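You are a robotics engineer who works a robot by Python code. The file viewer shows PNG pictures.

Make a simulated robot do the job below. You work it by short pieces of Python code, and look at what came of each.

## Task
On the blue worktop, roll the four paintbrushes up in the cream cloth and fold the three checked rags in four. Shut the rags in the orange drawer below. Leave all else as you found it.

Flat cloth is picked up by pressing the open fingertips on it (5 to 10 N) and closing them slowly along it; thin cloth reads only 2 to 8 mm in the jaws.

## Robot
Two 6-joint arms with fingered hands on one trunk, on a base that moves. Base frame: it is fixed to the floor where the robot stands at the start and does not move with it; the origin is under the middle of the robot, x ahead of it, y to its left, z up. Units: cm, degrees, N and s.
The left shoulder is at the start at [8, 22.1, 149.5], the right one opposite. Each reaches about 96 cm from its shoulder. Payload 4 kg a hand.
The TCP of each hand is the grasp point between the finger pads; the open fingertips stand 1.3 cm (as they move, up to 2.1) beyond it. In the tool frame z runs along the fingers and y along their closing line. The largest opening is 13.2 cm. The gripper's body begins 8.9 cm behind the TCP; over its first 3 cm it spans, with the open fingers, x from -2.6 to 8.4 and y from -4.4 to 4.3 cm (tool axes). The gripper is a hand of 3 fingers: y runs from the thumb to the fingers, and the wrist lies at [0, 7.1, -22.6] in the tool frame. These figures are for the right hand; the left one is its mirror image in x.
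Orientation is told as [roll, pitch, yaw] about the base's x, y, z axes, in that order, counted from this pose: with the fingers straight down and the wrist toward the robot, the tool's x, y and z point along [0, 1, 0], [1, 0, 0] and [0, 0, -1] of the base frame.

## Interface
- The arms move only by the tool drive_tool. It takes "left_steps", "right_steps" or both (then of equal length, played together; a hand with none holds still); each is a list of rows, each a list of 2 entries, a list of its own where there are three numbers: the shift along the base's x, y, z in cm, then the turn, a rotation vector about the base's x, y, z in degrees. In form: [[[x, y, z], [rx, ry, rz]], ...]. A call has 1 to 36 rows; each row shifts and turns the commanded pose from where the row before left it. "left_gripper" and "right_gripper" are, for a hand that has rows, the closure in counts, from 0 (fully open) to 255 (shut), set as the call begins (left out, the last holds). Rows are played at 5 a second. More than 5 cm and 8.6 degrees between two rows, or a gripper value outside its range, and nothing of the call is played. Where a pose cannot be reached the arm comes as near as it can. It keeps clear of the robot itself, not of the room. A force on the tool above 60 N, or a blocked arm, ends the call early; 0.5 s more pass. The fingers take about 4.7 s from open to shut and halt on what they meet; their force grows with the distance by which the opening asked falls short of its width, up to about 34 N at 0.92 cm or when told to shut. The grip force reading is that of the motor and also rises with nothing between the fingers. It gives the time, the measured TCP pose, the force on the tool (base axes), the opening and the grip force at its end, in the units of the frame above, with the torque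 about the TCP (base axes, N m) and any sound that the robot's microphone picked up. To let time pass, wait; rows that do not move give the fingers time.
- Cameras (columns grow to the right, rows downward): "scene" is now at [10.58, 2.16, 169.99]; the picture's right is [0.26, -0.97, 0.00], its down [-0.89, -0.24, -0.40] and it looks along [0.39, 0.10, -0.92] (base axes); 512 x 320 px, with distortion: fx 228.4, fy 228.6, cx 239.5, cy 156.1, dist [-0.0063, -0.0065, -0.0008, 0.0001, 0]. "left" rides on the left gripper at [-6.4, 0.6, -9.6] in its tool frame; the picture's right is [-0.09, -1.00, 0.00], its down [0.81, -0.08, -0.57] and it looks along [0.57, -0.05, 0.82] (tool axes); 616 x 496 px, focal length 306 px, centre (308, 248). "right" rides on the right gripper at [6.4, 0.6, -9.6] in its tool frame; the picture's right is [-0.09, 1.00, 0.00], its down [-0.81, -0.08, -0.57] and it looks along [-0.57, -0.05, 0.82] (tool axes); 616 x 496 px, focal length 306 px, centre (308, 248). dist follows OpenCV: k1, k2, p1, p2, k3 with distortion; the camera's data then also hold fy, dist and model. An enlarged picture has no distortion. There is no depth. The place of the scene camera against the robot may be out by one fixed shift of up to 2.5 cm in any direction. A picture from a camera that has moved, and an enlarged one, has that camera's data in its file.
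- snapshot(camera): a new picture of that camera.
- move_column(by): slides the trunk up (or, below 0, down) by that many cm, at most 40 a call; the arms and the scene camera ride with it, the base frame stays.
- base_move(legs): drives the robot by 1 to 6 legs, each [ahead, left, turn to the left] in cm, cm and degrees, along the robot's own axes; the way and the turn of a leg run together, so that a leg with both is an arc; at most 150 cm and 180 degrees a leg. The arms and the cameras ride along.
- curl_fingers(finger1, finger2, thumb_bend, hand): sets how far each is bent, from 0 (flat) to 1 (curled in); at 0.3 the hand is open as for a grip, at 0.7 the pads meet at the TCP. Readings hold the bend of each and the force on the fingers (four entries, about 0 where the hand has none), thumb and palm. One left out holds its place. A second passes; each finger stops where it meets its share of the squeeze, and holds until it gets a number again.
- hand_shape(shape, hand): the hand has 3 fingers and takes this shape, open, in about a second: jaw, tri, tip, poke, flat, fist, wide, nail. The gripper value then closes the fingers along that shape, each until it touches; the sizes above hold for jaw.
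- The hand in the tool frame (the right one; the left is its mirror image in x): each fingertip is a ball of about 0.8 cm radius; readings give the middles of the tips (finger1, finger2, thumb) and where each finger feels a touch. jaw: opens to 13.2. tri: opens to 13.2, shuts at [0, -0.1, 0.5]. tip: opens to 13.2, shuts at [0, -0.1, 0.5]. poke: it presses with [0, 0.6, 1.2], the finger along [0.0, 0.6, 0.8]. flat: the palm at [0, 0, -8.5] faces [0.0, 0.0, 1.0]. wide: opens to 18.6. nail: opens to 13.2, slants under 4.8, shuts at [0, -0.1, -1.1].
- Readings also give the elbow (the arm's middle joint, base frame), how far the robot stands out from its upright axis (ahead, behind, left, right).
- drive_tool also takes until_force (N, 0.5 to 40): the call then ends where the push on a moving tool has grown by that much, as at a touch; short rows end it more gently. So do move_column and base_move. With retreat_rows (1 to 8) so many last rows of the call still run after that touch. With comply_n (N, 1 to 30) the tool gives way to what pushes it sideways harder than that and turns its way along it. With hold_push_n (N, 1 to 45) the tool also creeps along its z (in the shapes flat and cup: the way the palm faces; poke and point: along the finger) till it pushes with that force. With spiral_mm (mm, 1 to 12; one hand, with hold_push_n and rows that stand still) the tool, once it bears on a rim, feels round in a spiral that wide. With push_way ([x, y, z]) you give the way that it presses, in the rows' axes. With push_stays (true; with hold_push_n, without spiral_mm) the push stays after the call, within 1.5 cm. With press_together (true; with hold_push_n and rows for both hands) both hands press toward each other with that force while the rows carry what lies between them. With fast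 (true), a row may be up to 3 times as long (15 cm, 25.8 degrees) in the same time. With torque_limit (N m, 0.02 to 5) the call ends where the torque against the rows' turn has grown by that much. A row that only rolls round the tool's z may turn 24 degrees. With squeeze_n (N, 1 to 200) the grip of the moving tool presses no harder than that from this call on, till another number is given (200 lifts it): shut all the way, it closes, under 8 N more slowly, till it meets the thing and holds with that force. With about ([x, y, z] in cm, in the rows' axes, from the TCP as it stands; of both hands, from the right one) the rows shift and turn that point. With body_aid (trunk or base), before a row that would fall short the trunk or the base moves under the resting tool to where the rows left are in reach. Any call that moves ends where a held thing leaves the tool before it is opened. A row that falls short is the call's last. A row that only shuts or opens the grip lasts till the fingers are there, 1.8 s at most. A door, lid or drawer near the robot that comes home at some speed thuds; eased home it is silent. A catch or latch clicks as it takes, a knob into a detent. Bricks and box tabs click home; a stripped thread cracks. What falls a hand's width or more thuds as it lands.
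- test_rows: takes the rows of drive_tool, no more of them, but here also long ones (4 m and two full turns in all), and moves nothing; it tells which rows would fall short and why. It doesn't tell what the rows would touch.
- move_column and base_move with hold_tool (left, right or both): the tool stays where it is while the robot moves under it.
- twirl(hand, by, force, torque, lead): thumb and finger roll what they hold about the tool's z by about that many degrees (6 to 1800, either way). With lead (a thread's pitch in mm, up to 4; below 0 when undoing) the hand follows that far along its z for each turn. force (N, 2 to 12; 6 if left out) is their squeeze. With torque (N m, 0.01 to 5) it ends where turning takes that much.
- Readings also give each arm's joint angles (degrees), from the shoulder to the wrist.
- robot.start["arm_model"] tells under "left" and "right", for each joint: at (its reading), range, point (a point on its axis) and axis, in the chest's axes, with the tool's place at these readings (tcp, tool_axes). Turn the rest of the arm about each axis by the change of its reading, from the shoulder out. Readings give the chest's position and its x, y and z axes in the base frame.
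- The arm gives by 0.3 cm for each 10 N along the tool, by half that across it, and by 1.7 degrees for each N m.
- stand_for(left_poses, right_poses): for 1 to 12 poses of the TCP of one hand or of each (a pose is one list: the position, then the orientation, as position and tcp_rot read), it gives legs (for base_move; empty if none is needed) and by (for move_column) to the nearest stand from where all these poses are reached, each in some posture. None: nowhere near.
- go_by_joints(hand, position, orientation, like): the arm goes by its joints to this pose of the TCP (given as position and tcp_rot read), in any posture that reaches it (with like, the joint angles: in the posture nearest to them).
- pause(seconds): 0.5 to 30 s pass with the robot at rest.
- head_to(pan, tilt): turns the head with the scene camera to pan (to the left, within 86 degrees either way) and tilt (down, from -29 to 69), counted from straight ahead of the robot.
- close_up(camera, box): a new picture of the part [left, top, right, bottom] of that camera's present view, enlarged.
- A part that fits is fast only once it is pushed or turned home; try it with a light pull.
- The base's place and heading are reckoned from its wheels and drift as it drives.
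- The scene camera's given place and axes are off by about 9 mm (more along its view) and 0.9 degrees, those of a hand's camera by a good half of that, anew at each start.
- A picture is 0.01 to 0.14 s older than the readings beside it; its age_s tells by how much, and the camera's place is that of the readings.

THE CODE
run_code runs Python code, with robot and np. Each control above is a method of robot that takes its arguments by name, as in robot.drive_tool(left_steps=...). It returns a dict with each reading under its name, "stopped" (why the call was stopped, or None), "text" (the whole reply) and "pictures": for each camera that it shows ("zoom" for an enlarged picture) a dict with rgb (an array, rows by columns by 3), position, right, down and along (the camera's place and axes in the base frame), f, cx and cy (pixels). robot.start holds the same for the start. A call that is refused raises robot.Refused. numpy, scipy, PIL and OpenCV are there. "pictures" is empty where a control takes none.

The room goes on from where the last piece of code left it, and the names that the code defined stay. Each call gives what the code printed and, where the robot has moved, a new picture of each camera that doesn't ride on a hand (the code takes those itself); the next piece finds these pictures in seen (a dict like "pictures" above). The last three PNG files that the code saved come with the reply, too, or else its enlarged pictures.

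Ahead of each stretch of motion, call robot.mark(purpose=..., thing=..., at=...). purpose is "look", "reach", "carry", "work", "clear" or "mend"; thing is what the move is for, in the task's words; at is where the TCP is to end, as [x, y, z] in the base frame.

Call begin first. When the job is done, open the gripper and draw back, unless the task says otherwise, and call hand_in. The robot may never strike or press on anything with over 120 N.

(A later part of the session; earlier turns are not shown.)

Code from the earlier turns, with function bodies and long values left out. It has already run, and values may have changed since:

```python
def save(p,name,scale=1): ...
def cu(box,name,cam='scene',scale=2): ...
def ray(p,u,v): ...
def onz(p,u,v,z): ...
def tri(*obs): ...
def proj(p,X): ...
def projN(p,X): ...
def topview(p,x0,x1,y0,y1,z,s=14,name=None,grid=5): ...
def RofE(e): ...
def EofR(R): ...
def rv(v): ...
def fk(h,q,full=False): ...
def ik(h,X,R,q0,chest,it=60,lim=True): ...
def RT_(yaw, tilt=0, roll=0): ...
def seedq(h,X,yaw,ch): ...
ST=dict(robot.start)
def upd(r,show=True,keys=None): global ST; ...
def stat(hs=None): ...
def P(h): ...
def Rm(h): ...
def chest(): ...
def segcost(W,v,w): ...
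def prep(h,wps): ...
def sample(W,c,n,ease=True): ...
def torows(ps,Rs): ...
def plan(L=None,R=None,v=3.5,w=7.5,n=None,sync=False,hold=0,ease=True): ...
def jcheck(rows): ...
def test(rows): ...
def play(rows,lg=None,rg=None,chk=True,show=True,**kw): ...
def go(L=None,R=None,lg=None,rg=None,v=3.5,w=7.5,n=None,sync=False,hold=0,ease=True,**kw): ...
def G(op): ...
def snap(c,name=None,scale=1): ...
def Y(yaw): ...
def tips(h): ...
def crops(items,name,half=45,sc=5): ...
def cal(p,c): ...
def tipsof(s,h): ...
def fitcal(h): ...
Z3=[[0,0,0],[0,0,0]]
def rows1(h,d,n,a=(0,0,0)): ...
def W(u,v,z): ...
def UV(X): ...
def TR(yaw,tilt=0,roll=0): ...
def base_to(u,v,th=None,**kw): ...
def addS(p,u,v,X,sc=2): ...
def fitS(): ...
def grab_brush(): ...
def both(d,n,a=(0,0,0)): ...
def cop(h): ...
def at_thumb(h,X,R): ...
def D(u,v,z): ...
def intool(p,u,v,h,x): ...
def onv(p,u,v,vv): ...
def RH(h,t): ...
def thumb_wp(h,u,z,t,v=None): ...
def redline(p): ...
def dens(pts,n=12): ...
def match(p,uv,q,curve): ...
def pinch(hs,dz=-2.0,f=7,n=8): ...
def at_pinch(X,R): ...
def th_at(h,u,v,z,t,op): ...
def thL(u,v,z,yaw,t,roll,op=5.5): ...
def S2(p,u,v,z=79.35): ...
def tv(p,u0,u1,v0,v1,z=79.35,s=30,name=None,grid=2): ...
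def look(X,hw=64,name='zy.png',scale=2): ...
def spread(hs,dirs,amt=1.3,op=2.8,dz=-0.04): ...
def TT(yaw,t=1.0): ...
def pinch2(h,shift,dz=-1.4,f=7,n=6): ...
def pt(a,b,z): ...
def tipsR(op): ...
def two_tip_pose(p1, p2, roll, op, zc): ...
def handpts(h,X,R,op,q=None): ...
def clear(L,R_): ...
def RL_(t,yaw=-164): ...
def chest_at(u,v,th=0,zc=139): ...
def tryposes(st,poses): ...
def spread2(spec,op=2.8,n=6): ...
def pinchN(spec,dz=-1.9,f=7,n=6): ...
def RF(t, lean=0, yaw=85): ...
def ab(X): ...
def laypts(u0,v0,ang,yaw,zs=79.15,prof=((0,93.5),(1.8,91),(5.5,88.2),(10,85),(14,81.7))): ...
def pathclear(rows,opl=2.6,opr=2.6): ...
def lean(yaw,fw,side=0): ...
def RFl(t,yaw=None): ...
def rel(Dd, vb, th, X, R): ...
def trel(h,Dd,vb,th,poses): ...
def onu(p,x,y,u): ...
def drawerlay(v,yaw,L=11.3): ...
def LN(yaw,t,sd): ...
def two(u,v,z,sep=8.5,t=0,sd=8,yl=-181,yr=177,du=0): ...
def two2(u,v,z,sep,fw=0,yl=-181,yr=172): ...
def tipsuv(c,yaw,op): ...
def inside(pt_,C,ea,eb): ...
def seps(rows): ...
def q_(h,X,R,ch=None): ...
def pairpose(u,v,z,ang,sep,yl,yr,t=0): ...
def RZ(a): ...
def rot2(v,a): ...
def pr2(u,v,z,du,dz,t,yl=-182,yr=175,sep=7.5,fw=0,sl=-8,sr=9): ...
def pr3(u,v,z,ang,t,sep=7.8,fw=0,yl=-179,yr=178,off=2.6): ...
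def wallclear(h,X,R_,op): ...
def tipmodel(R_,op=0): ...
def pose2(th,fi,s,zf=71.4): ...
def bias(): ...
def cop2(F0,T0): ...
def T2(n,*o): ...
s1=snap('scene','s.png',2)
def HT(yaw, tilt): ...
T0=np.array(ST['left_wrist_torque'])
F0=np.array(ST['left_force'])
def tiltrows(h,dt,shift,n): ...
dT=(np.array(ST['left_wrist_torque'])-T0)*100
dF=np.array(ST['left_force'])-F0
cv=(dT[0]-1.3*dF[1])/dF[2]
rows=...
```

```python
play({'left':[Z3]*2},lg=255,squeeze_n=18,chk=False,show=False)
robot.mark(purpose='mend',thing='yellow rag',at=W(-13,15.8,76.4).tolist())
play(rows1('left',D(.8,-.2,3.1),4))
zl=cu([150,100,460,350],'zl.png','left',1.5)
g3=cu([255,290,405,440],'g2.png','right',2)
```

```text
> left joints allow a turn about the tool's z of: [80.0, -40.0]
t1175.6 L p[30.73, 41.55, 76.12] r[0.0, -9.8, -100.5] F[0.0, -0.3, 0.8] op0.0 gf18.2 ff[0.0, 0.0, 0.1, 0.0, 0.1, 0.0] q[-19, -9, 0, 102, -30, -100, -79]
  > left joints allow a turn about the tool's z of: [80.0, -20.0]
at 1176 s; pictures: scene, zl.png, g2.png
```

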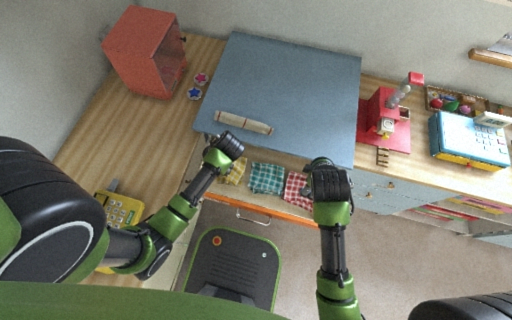

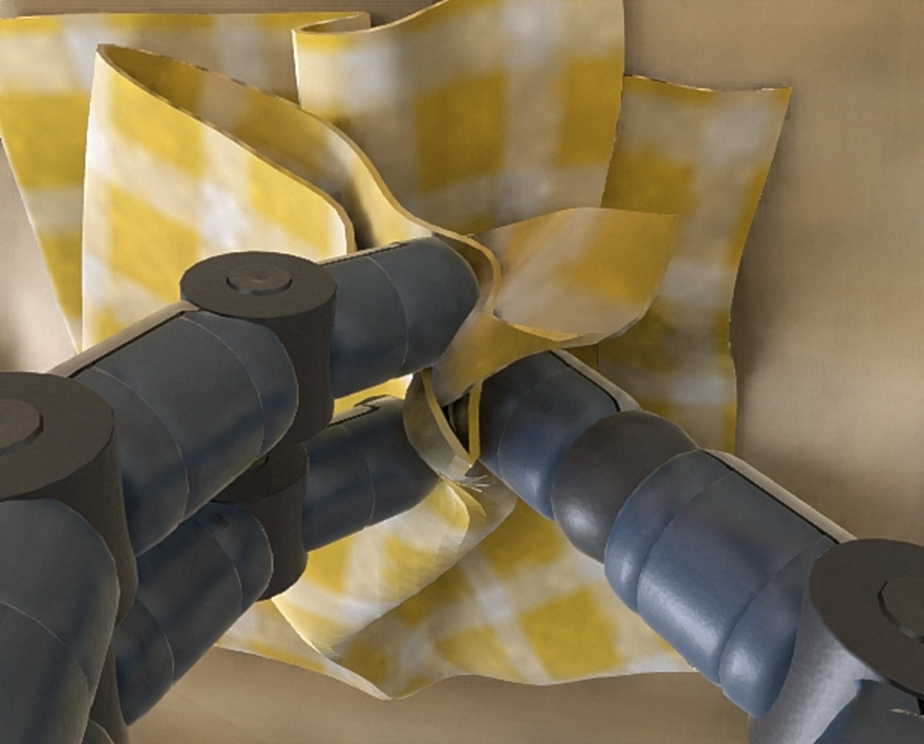

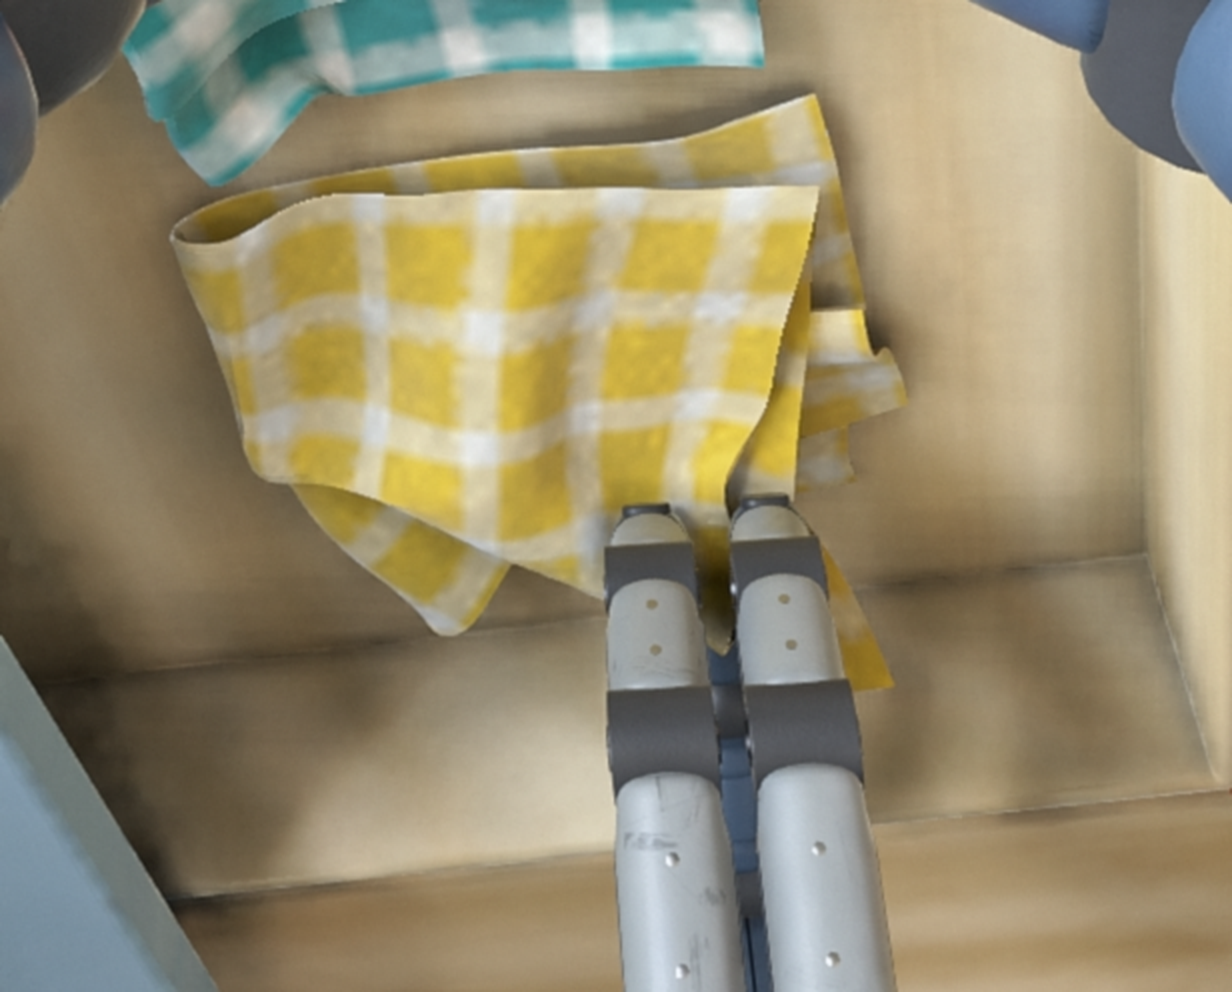

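```python
zl=cu([100,60,480,366],'zl.png','left',2)
gc=cal(g3,'right'); lc=cal(zl,'left')
zy=look(W(-11,14,73),32,'zy.png')
print(UV(P('left')),[UV(t) for t in tips('left')])
```

```text
[-13.18  15.81  76.12] [array([-14.41,  15.32,  75.63]), array([-12.04,  14.84,  75.72]), array([-13.11,  16.7 ,  75.55])]
at 1176 s; pictures: zl.png, zy.png
```

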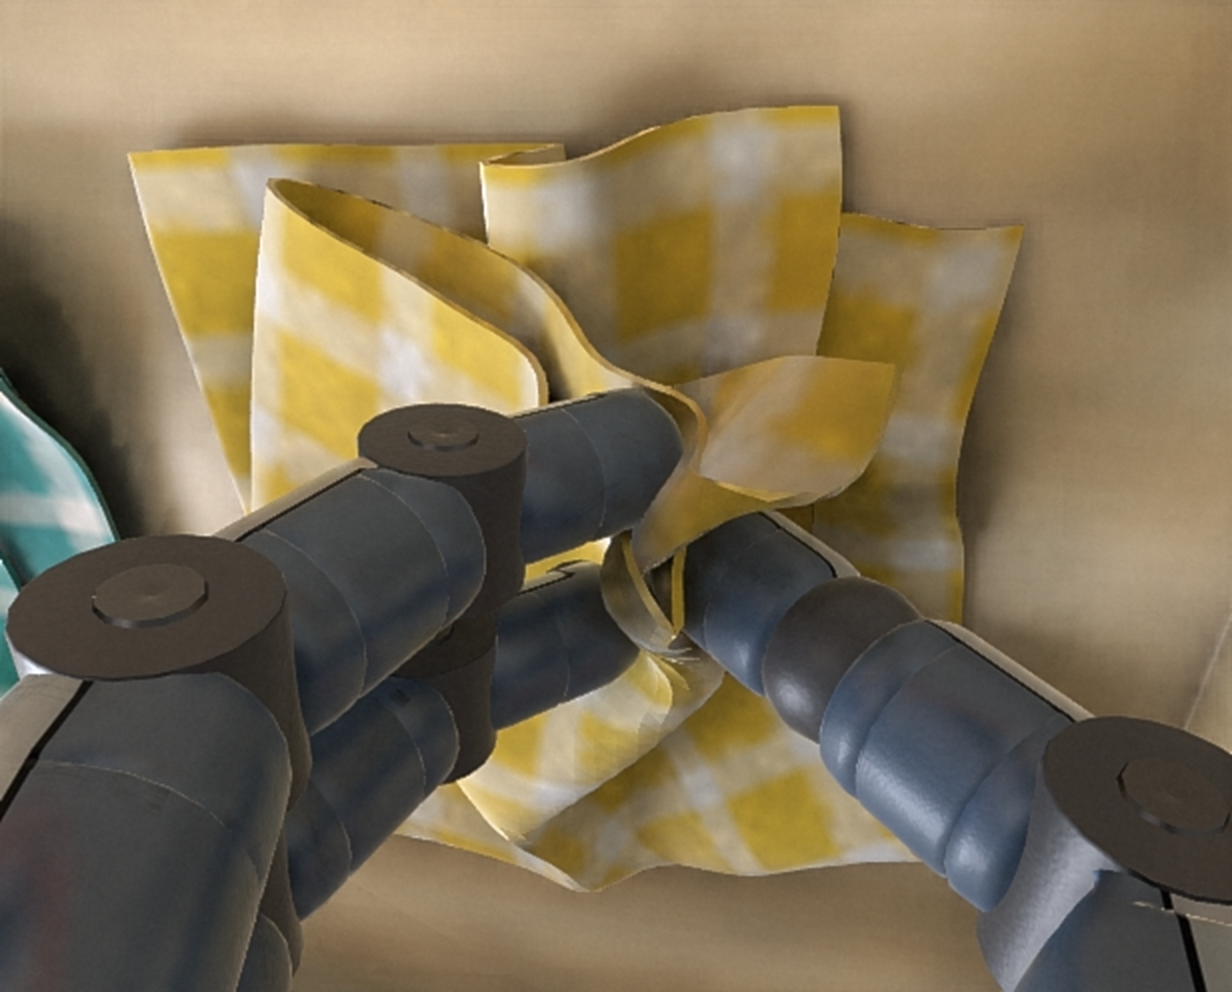

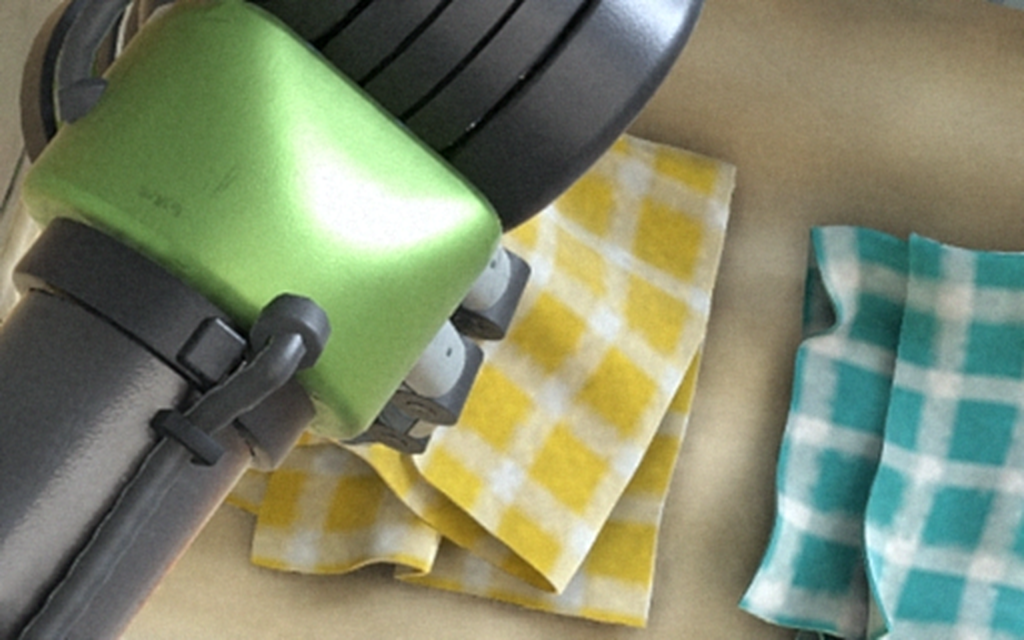

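```python
zc=cal(zy,'scene')
T2('E',(lc,128,153),(gc,815,95),(zc,645,626))
T2('F',(lc,270,180),(gc,819,187),(zc,556,592))
T2('K',(gc,173,236),(zc,737,166))
T2('B',(lc,838,106),(gc,905,402),(zc,252,562))
T2('A',(lc,1023,227),(gc,853,481))
T2('D',(lc,894,366),(gc,892,686))
T2('x11',(lc,405,365),(gc,710,315),(zc,503,478))
T2('x12',(gc,592,305),(zc,553,400))
T2('x13',(gc,483,328),(zc,603,322))
T2('kink',(lc,590,890),(gc,255,470))
print('S',UV(onz(gc,447/2,632/2,72.8)))
```

```text
E [-16.62   7.37  72.06] [0.1  0.11 0.1 ]
F [-16.43   9.68  72.3 ] [0.07 0.08 0.03]
K [-4.15  8.13 72.71] [0.01 0.01]
B [-17.59  17.29  71.91] [0.07 0.1  0.04]
A [-16.27  19.78  72.  ] [0.12 0.12]
D [-16.31  18.17  77.47] [0.14 0.14]
x11 [-14.15  11.71  73.23] [0.21 0.27 0.07]
x12 [-11.8   11.01  73.28] [0.09 0.09]
x13 [-9.76 10.27 74.08] [0.04 0.04]
kink [-4.3  14.17 73.68] [0.14 0.14]
S [-6.45 22.6  72.8 ]
at 1176 s; pictures: none, as the robot has not moved
```

```python
sc=cal(s1,'scene')
for n,(x,y),z in [('cab near right bottom',(342,197),77.9),('cab near left bottom',(262,183),77.9),('cab far right',(376,130),77.9),('calc far right',(290,403),80),('calc near right',(255,478),80)]:
    print(n,UV(onz(sc,x/2,y/2,z)))
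for z in (95,100,105,110): print('cab top near right',z,UV(onz(sc,300/2,118/2,z)))
cp,cR=chest()
for dz in (0,10):
    ch=(cp+np.array([0,0,dz]),cR)
    for yaw,fw,sd in ((-95,0,-40),(-60,0,-45),(-30,0,-50),(0,0,-55),(0,15,-55),(-20,15,-55),(0,0,-70),(0,15,-70)):
        R_=lean(yaw,fw,sd); wr=W(-6,16.2,82.5)+R_@np.array([0,7.1,-22.6])
        print(dz,(yaw,fw,sd),q_('left',(-6,16.2,82.5),R_,ch),'wrist',UV(wr).round(0))
for X in ((-7,10,80),(-15.5,8.7,73.8)):
    print([q_('right',X,lean(180,0,s)) for s in (0,15,30)])
```

```text
cab near right bottom [12.3  47.32 77.9 ]
cab near left bottom [10.94 65.82 77.9 ]
cab far right [32.68 46.92 77.9 ]
calc far right [-32.97  38.34  80.  ]
calc near right [-46.03  38.71  80.  ]
cab top near right 95 [16.22 52.86 95.  ]
cab top near right 100 [ 11.85  49.11 100.  ]
cab top near right 105 [  7.49  45.35 105.  ]
cab top near right 110 [  3.12  41.6  110.  ]
0 (-95, 0, -40) (array([  3.,  -1.,   0., 102.,   0., -98., -97.]), 0.0) wrist [ -7.  25. 104.]
0 (-60, 0, -45) (array([   7.,    6.,    0.,   91.,    7., -117.,  -72.]), 0.0) wrist [ -2.  28. 103.]
0 (-30, 0, -50) (array([  10.,   11.,    0.,   80.,   21., -129.,  -48.]), 0.0) wrist [  0.  31. 100.]
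0 (0, 0, -55) (array([  14.,   15.,    0.,   67.,   40., -135.,  -21.]), 0.0) wrist [ 1. 35. 95.]
0 (0, 15, -55) (array([  16.,    9.,    0.,   78.,   37., -128.,  -31.]), 0.0) wrist [-2. 35. 97.]
0 (-20, 15, -55) (array([  14.,    6.,    0.,   84.,   27., -122.,  -49.]), 0.0) wrist [-3. 33. 99.]
0 (0, 0, -70) (array([  18.,   20.,    0.,   50.,   43., -134.,  -35.]), 0.0) wrist [ 1. 37. 90.]
0 (0, 15, -70) (array([  18.,   15.,    0.,   61.,   41., -129.,  -45.]), 0.0) wrist [-1. 37. 92.]
10 (-95, 0, -40) (array([  3.,   0.,   0.,  84.,   0., -81., -97.]), 0.0) wrist [ -7.  25. 104.]
10 (-60, 0, -45) (array([   7.,    8.,    0.,   72.,    7., -100.,  -74.]), 0.0) wrist [ -2.  28. 103.]
10 (-30, 0, -50) (array([  10.,   16.,    0.,   56.,   17., -111.,  -55.]), 0.0) wrist [  0.  31. 100.]
10 (0, 0, -55) (array([  14.,   26.,    0.,   30.,   30., -114.,  -38.]), 0.0) wrist [ 1. 35. 95.]
10 (0, 15, -55) (array([  16.,   15.,    0.,   52.,   30., -112.,  -44.]), 0.0) wrist [-2. 35. 97.]
10 (-20, 15, -55) (array([  14.,   11.,    0.,   61.,   24., -106.,  -58.]), 0.0) wrist [-3. 33. 99.]
10 (0, 0, -70) (array([  18.,   31.,    0.,   17.,   32., -115.,  -53.]), 3.7) wrist [ 1. 37. 90.]
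10 (0, 15, -70) (array([  18.,   28.,    0.,   21.,   32., -107.,  -63.]), 1.1) wrist [-1. 37. 92.]
[(array([ -46.,    8.,    0.,   89.,  -30.,  -69., -130.]), 0.0), (array([ -40.,    2.,    0.,   95.,  -18.,  -58., -130.]), 0.0), (array([ -33.,   -3.,    0.,   96.,   -3.,  -45., -135.]), 0.0)]
[(array([ -54.,   -2.,    0.,   89.,  -35.,  -66., -118.]), 0.0), (array([ -48.,   -8.,    0.,   95.,  -26.,  -52., -117.]), 0.0), (array([ -40.,  -13.,    0.,   96.,  -13.,  -35., -121.]), 0.0)]
at 1176 s; pictures: none, as the robot has not moved
```

```python
robot.mark(purpose='mend',thing='yellow rag',at=W(-5.8,15.4,83).tolist())
r=robot.move_column(by=9,hold_tool='both'); upd(r,False,['left','right']); print(r['stopped'],chest()[0])
def HT2(yaw,t,tilt): return TT(yaw,t)@rv([0,tilt,0])
rows=plan(L=[(W(-11,15.5,79.7),HT2(-97,10,-7)),(W(-8.3,15.4,82),HT2(-100,10,-15)),(W(-5.8,15.4,83),HT2(-102,10,-22))],v=1.4,w=3)
jcheck(rows)
play(rows)
g3=cu([225,290,405,470],'g2.png','right',2)
zl=cu([100,60,480,366],'zl.png','left',2)
zy=look(W(-8,14,76),40,'zy.png')
```

```text
None [ -9.28  30.76 147.95]
  jc left 11 min [ -18.   -5.    0.   66.  -30. -102.  -97.] max [-15.  17.   0.  85. -28. -88. -74.] minabsJ6 88.0 err 0.0
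t1180.3 L p[38.05, 40.39, 83.07] r[-22.0, -10.2, -107.6] F[-0.1, -0.1, 0.8] op0.0 gf17.7 ff[0.1, 0.0, 0.1, 0.1, 0.0, 0.1] q[-16, 16, 0, 67, -30, -102, -98]
  > left joints allow a turn about the tool's z of: [70.0, -30.0]
at 1181 s; pictures: scene, g2.png, zl.png, zy.png
```

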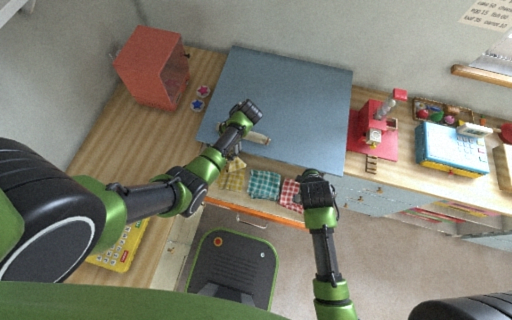

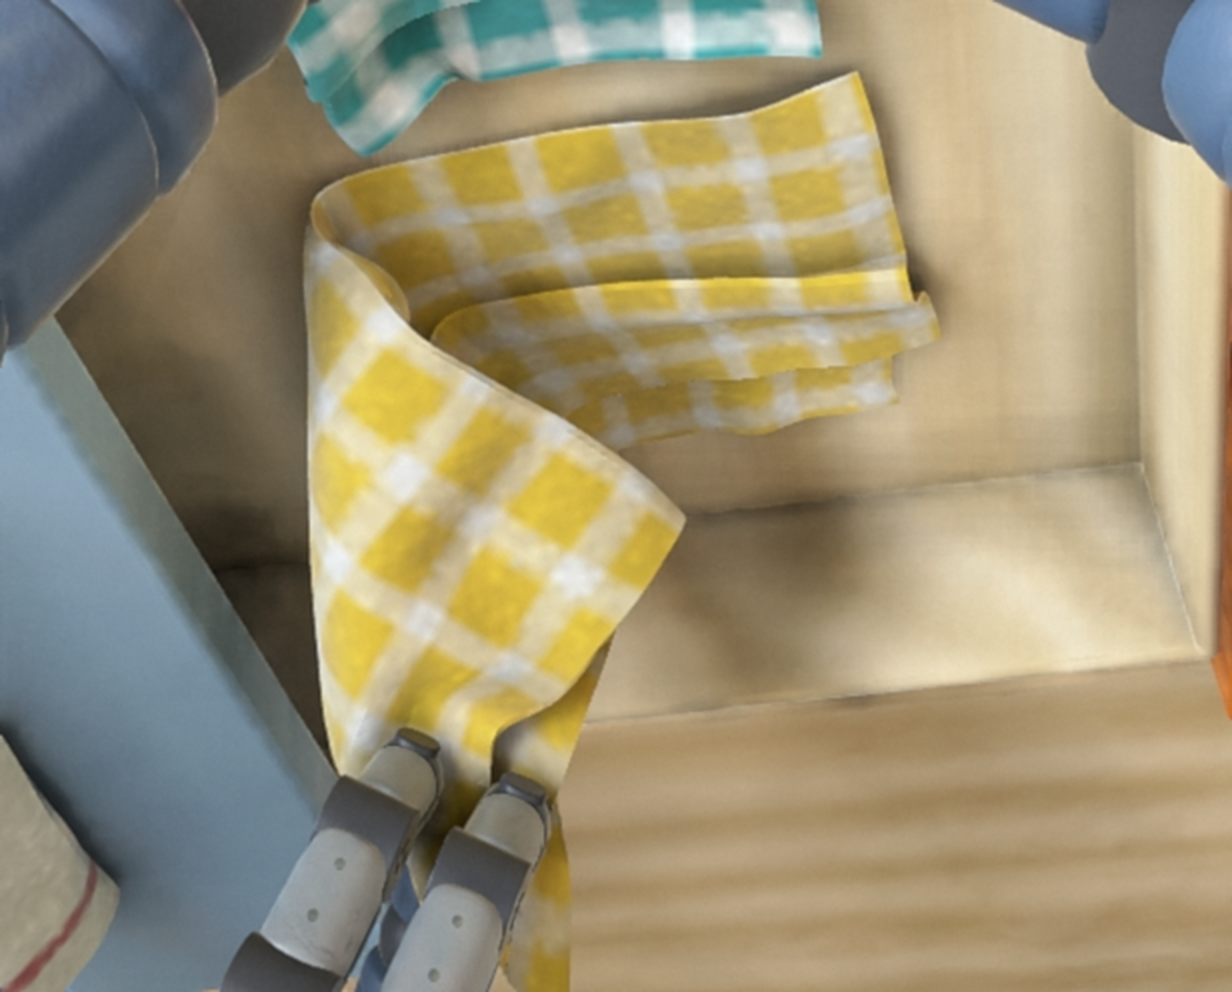

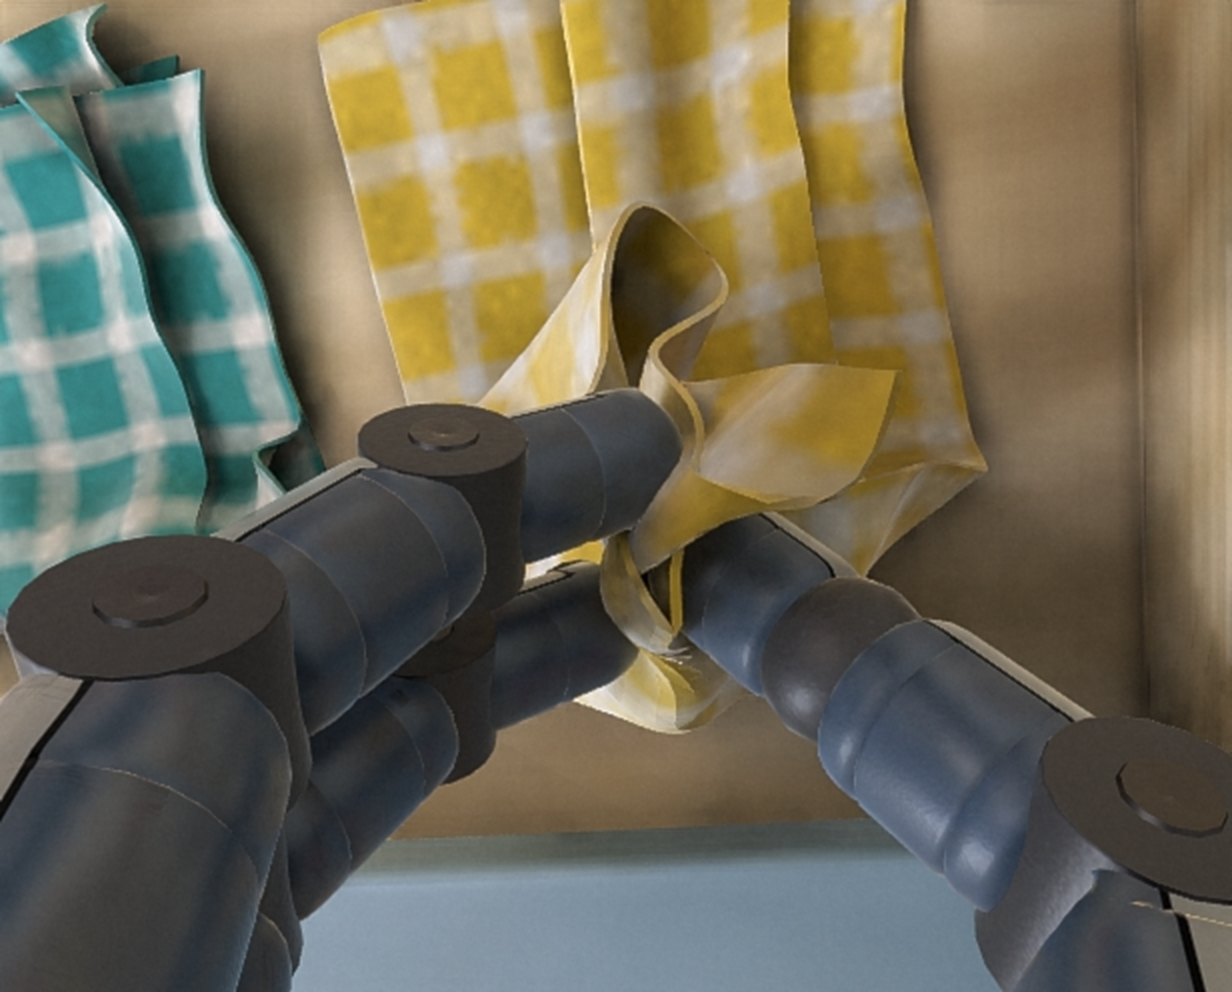

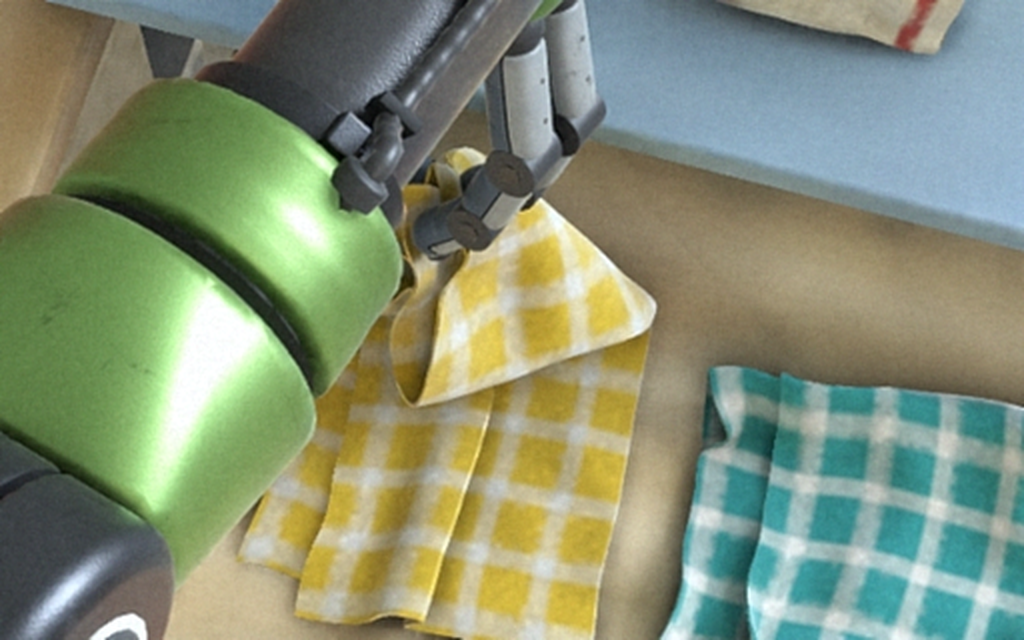

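```python
gc=cal(g3,'right'); lc=cal(zl,'left'); zc=cal(zy,'scene')
T2('F',(lc,640,203),(gc,686,519),(zc,415,406))
T2('F2',(gc,686,519),(zc,415,406))
T2('x11',(gc,575,578),(zc,450,352))
T2('x12',(gc,478,515),(zc,505,330))
T2('x13',(gc,405,475),(zc,548,305))
T2('x21',(gc,510,668),(zc,462,293))
T2('K',(gc,312,210),(zc,657,308))
T2('E',(gc,857,70),(lc,318,42))
T2('A',(gc,900,402),(zc,238,557))
T2('B',(gc,938,335),(zc,295,615))
for z in (72,72.5,73,74): print('S',z,UV(onz(lc,988/2,468/2,z)))
print([UV(t) for t in tips('left')])
```

```text
F [-11.03  14.79  77.47] [0.05 0.04 0.04]
F2 [-11.07  14.76  77.52] [0.01 0.01]
x11 [-9.02 14.02 78.89] [0.36 0.36]
x12 [-7.32 12.54 78.04] [0.5 0.5]
x13 [-5.93 11.41 77.62] [0.48 0.48]
x21 [-7.6  13.98 80.69] [0.33 0.33]
K [-3.79  8.08 73.05] [0.01 0.01]
E [-16.37   7.25  71.91] [0.06 0.06]
A [-16.24  19.75  72.07] [0.03 0.03]
B [-17.53  17.3   71.87] [0.07 0.07]
S 72 [-5.69 20.79 72.  ]
S 72.5 [-5.74 20.72 72.5 ]
S 73 [-5.78 20.65 73.  ]
S 74 [-5.87 20.5  74.  ]
[array([-7.18, 15.13, 83.06]), array([-5.08, 14.25, 82.27]), array([-5.82, 16.14, 82.52])]
at 1181 s; pictures: none, as the robot has not moved
```

```python
Rc=lean(92,45,0); zt=Rc[:,2]
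Xc=W(-8.4,14.2,79.7)
print(UV(W(0,0,0)+zt)-UV(W(0,0,0)), q_('right',UV(Xc),Rc), clear((P('left'),Rm('left'),0.2),(Xc,Rc,4.2)), wallclear('right',Xc,Rc,4.2))
Xp=Xc-6*zt
rows=plan(R=[(W(-17,0,89),lean(135,18,0)),(W(-15.5,11.5,86.8),lean(100,40,0)),(Xp,Rc)])
jcheck(rows); print(np.round(pathclear(rows,.2,4.2),1)); print(test(rows))
```

```text
[ 0.71  0.   -0.71] (array([-65.,  23.,   0.,  38., -51., -93.,   3.]), 0.0) (np.float64(1.3), 10, 5, 'lowR', 79.1, array([-65.,  23.,   0.,  38., -51., -93.,   3.])) ('front', (np.float64(3.8), 21), 'panel', (np.float64(3.4), 21), 'left', (np.float64(4.9), 1), 'top', (np.float64(5.8), 5), array([-65.,  23.,   0.,  38., -51., -93.,   3.]))
  jc right 15 min [ -72.  -23.    0.   60.  -56. -110. -144.] max [-22.  15.   0. 118. -22. -60.  -4.] minabsJ6 60.0 err 0.0
[18.6 16.2 13.5 10.8  8.2  5.7  3.6  2.5  1.6  1.   0.7  0.6  0.9  1.6  2.1]
TEST: right hand would fall short: row 10, 11, 12, 13, 14, 15 (row 10: the arm would meet the other arm; short by 1.6 cm and 6.0 degrees; another posture of the arm reaches the last pose; with body_aid the robot looks for a place from which the rows are in reach)
right fingertips at the last pose, as now bent (base frame): [[30.7, 41.9, 82.7], [32.4, 41.9, 84.4], [31.2, 37.9, 83.7]]
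False
at 1181 s; pictures: scene
```

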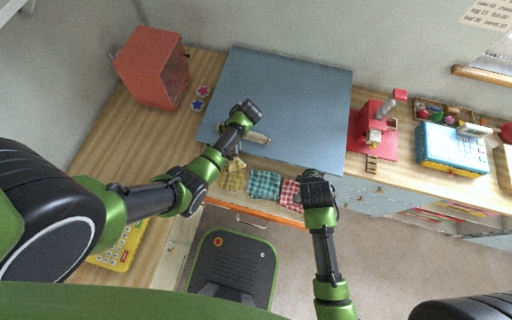

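```python
def dirs(R_): return [(UV(W(0,0,0)+R_[:,i])-UV(W(0,0,0))).round(2) for i in range(3)]
print('elbow',UV(ST['left_elbow']),dirs(Rm('left')))
XL=(-6.0,16.0,82.6)
for yaw,fw,sd in ((-60,0,-30),(-55,-10,-30),(-50,0,-35),(-50,-10,-35),(-45,0,-45),(-60,-10,-40),(-35,0,-45)):
    R_=lean(yaw,fw,sd); print((yaw,fw,sd),q_('left',XL,R_),dirs(R_))
def RR(yaw,tl): return TR(yaw)@rv([0,tl,0])
for yaw in (125,135,145):
  for tl in (-45,45):
    R_=RR(yaw,tl); print(yaw,tl,dirs(R_),q_('right',(-7,13,80),R_))
```

```text
elbow [-30.65  19.49 112.9 ] [array([ 0.89, -0.26, -0.37]), array([-0.21, -0.96,  0.18]), array([-0.4 , -0.08, -0.91])]
(-60, 0, -30) (array([  -1.,    6.,    0.,   80.,   -5., -105.,  -64.]), 0.0) [array([ 0.87,  0.43, -0.25]), array([ 0.5 , -0.75,  0.43]), array([-0.  , -0.5 , -0.87])]
(-55, -10, -30) (array([  -1.,   14.,    0.,   68.,   -4., -114.,  -61.]), 0.0) [array([ 0.76,  0.5 , -0.42]), array([ 0.64, -0.71,  0.3 ]), array([-0.15, -0.5 , -0.85])]
(-50, 0, -35) (array([   2.,    8.,    0.,   76.,    1., -109.,  -59.]), 0.0) [array([ 0.77,  0.53, -0.37]), array([ 0.64, -0.63,  0.44]), array([ 0.  , -0.57, -0.82])]
(-50, -10, -35) (array([   2.,   15.,    0.,   65.,    1., -114.,  -59.]), 0.0) [array([ 0.69,  0.53, -0.5 ]), array([ 0.71, -0.63,  0.32]), array([-0.14, -0.57, -0.81])]
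(-45, 0, -45) (array([   7.,   10.,    0.,   70.,   10., -109.,  -62.]), 0.0) [array([ 0.71,  0.5 , -0.5 ]), array([ 0.71, -0.5 ,  0.5 ]), array([-0.  , -0.71, -0.71])]
(-60, -10, -40) (array([   3.,   13.,    0.,   67.,    2., -109.,  -70.]), 0.0) [array([ 0.8 ,  0.38, -0.47]), array([ 0.59, -0.66,  0.46]), array([-0.13, -0.64, -0.75])]
(-35, 0, -45) (array([   8.,   12.,    0.,   66.,   13., -113.,  -54.]), 0.0) [array([ 0.57,  0.58, -0.58]), array([ 0.82, -0.41,  0.41]), array([-0.  , -0.71, -0.71])]
125 -45 [array([-0.58, -0.41, -0.71]), array([-0.57,  0.82,  0.  ]), array([ 0.58,  0.41, -0.71])] (array([-57.,   3.,   0.,  68., -62., -65., -26.]), 0.0)
125 45 [array([-0.58, -0.41,  0.71]), array([-0.57,  0.82,  0.  ]), array([-0.58, -0.41, -0.71])] (array([ -47.,   46.,    0.,   14.,  -29., -102.,  -87.]), 11.1)
135 -45 [array([-0.5 , -0.5 , -0.71]), array([-0.71,  0.71,  0.  ]), array([ 0.5 ,  0.5 , -0.71])] (array([-53.,  -0.,   0.,  72., -62., -53., -33.]), 0.0)
135 45 [array([-0.5 , -0.5 ,  0.71]), array([-0.71,  0.71,  0.  ]), array([-0.5 , -0.5 , -0.71])] (array([-49.,  46.,   0.,  13., -34., -94., -92.]), 9.4)
145 -45 [array([-0.41, -0.58, -0.71]), array([-0.82,  0.57,  0.  ]), array([ 0.41,  0.58, -0.71])] (array([-48.,  -2.,   0.,  74., -61., -41., -42.]), 0.0)
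145 45 [array([-0.41, -0.58,  0.71]), array([-0.82,  0.57,  0.  ]), array([-0.41, -0.58, -0.71])] (array([-52.,  46.,   0.,  11., -41., -90., -97.]), 8.7)
at 1181 s; pictures: none, as the robot has not moved
```

```python
robot.mark(purpose='mend',thing='yellow rag',at=W(-13.5,7.5,86.5).tolist())
RL1=lean(-55,0,-33); Rr=RR(130,-42)
rows=plan(L=[(W(-6.3,16.2,82.4),RL1)],R=[(W(-15,-2,88.5),RR(150,-22)),(W(-13.5,7.5,86.5),Rr)],v=2.5,w=5)
jcheck(rows); pc=pathclear(rows,.2,4.2); print(np.round(pc,1))
if min(pc)>1.5 and test(rows):
    play(rows,rg=G(4.2),chk=False)
    g3=snap('right','g2.png',2)
    zl=cu([100,60,480,366],'zl.png','left',2)
    zy=look(W(-8,14,78),40,'zy.png')
```

```text
jc left 15 min [ -15.    7.    0.   66.  -29. -107.  -97.] max [   1.   16.    0.   78.   -2. -102.  -62.] minabsJ6 102.0 err 0.0
  jc right 15 min [ -59.  -23.    0.   98.  -55.  -71. -148.] max [-20. -14.   0. 118. -19. -60. -42.] minabsJ6 60.0 err 0.0
[19.6 19.2 18.7 18.2 17.8 17.2 16.6 15.4 14.2 12.9 11.7 10.2  8.7  7.4  6.9]
t1184.3 L p[37.71, 41.4, 82.39] r[-20.2, -26.4, -55.9] F[0.6, -1.7, 1.3] op0.0 gf18.4 ff[0.1, 0.1, 0.1, 0.0, 0.1, 0.1] q[1, 6, 0, 79, -2, -107, -62]
t1184.3 R p[29.65, 33.33, 86.55] r[-41.9, -0.1, 124.4] F[-2.7, 0.8, 1.1] op4.24 gf0.1 ff[0.0, 0.1, 0.0, 0.0, 0.1, 0.0] q[-59, -14, 0, 98, -55, -71, -42]
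  > left joints allow a turn about the tool's z of: [110.0, -20.0]
  > right joints allow a turn about the tool's z of: [250.0, -80.0]
at 1184 s; pictures: scene, g2.png, zl.png, zy.png
```

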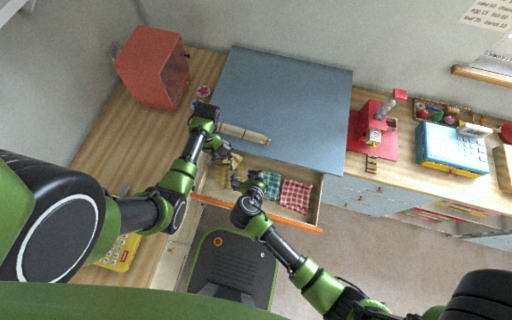

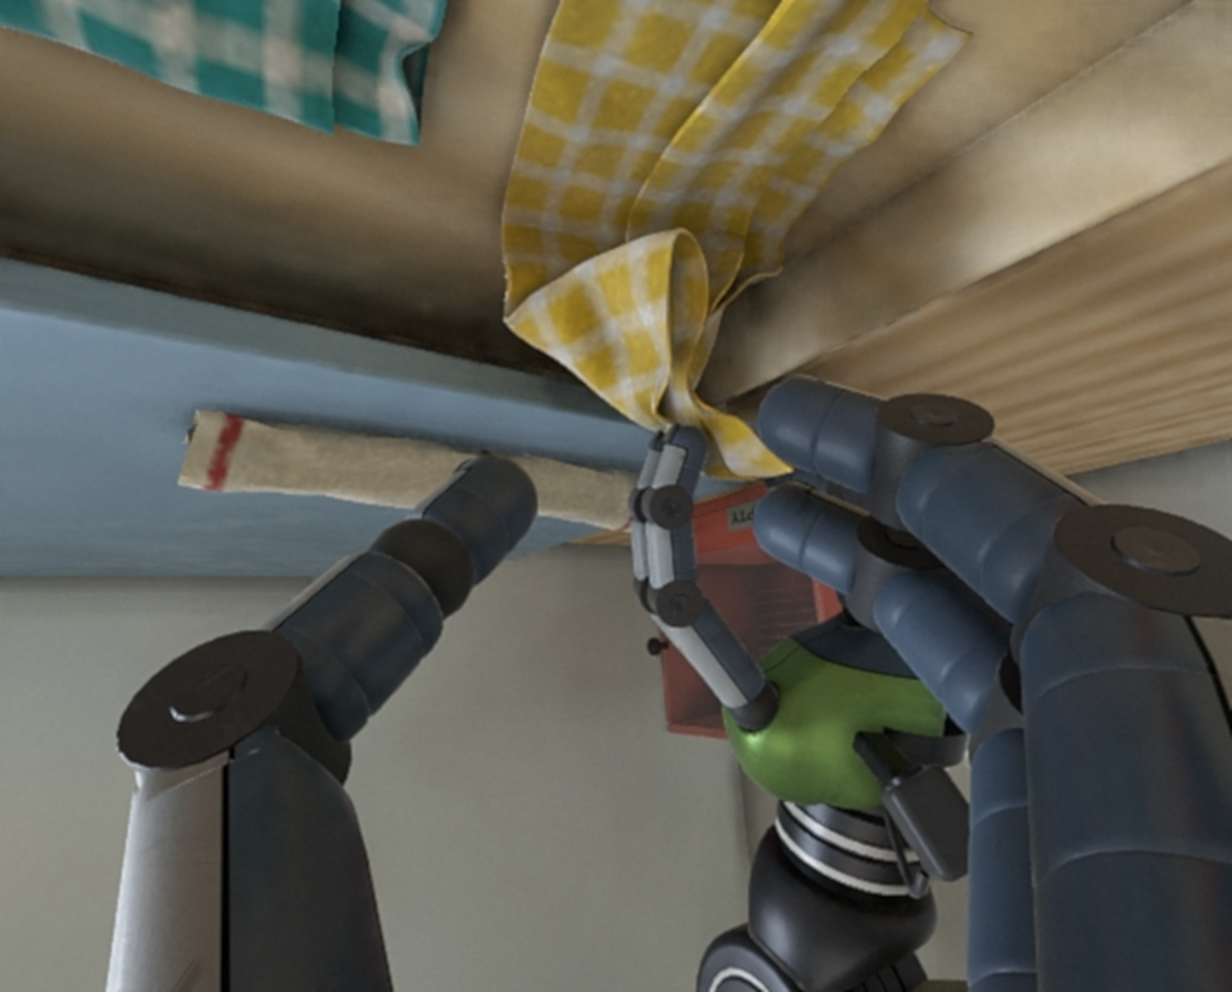

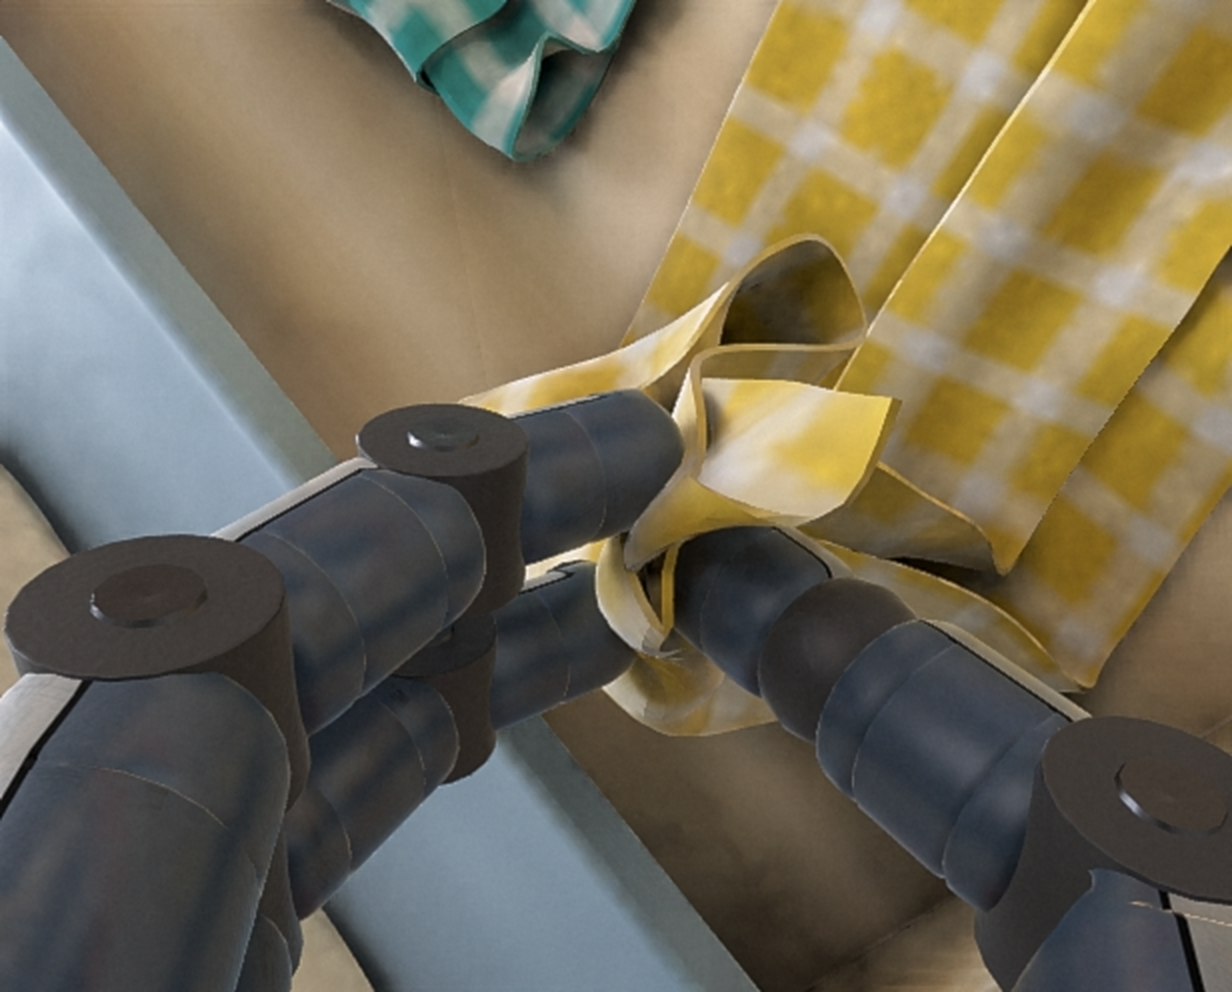

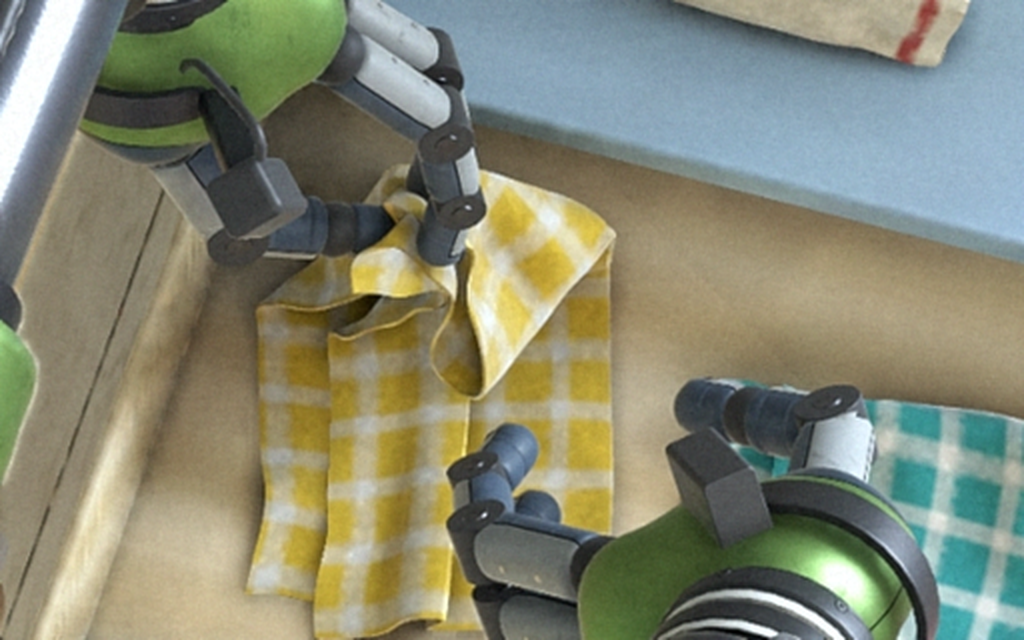

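```python
g4=cu([235,90,415,250],'g4.png','right',2)
gs=cal(g3,'right'); gc=cal(g4,'right'); lc=cal(zl,'left'); zc=cal(zy,'scene')
T2('F',(lc,808,237),(gs,683,230),(zc,478,396))
T2('Dloop',(lc,864,338),(gs,708,300),(zc,432,350))
T2('Ktop',(gs,505,320),(zc,615,235))
T2('S',(lc,1092,688),(gs,781,270),(zc,259,308))
T2('Sin',(lc,1003,572),(zc,329,337))
T2('A',(gs,971,35),(zc,249,592))
print([UV(t) for t in tips('left')])
```

```text
F [-9.43 13.08 76.3 ] [0.14 0.19 0.09]
Dloop [-8.88 14.95 77.81] [0.32 0.14 0.19]
Ktop [-2.62 10.15 76.88] [0.03 0.03]
S [-7.26 21.75 73.48] [0.14 0.17 0.03]
Sin [-7.37 19.21 72.59] [0.02 0.02]
A [-16.76  19.26  71.59] [0. 0.]
[array([-6.9 , 15.1 , 82.49]), array([-4.77, 16.09, 81.91]), array([-6.65, 16.65, 81.81])]
at 1184 s; pictures: g4.png
```

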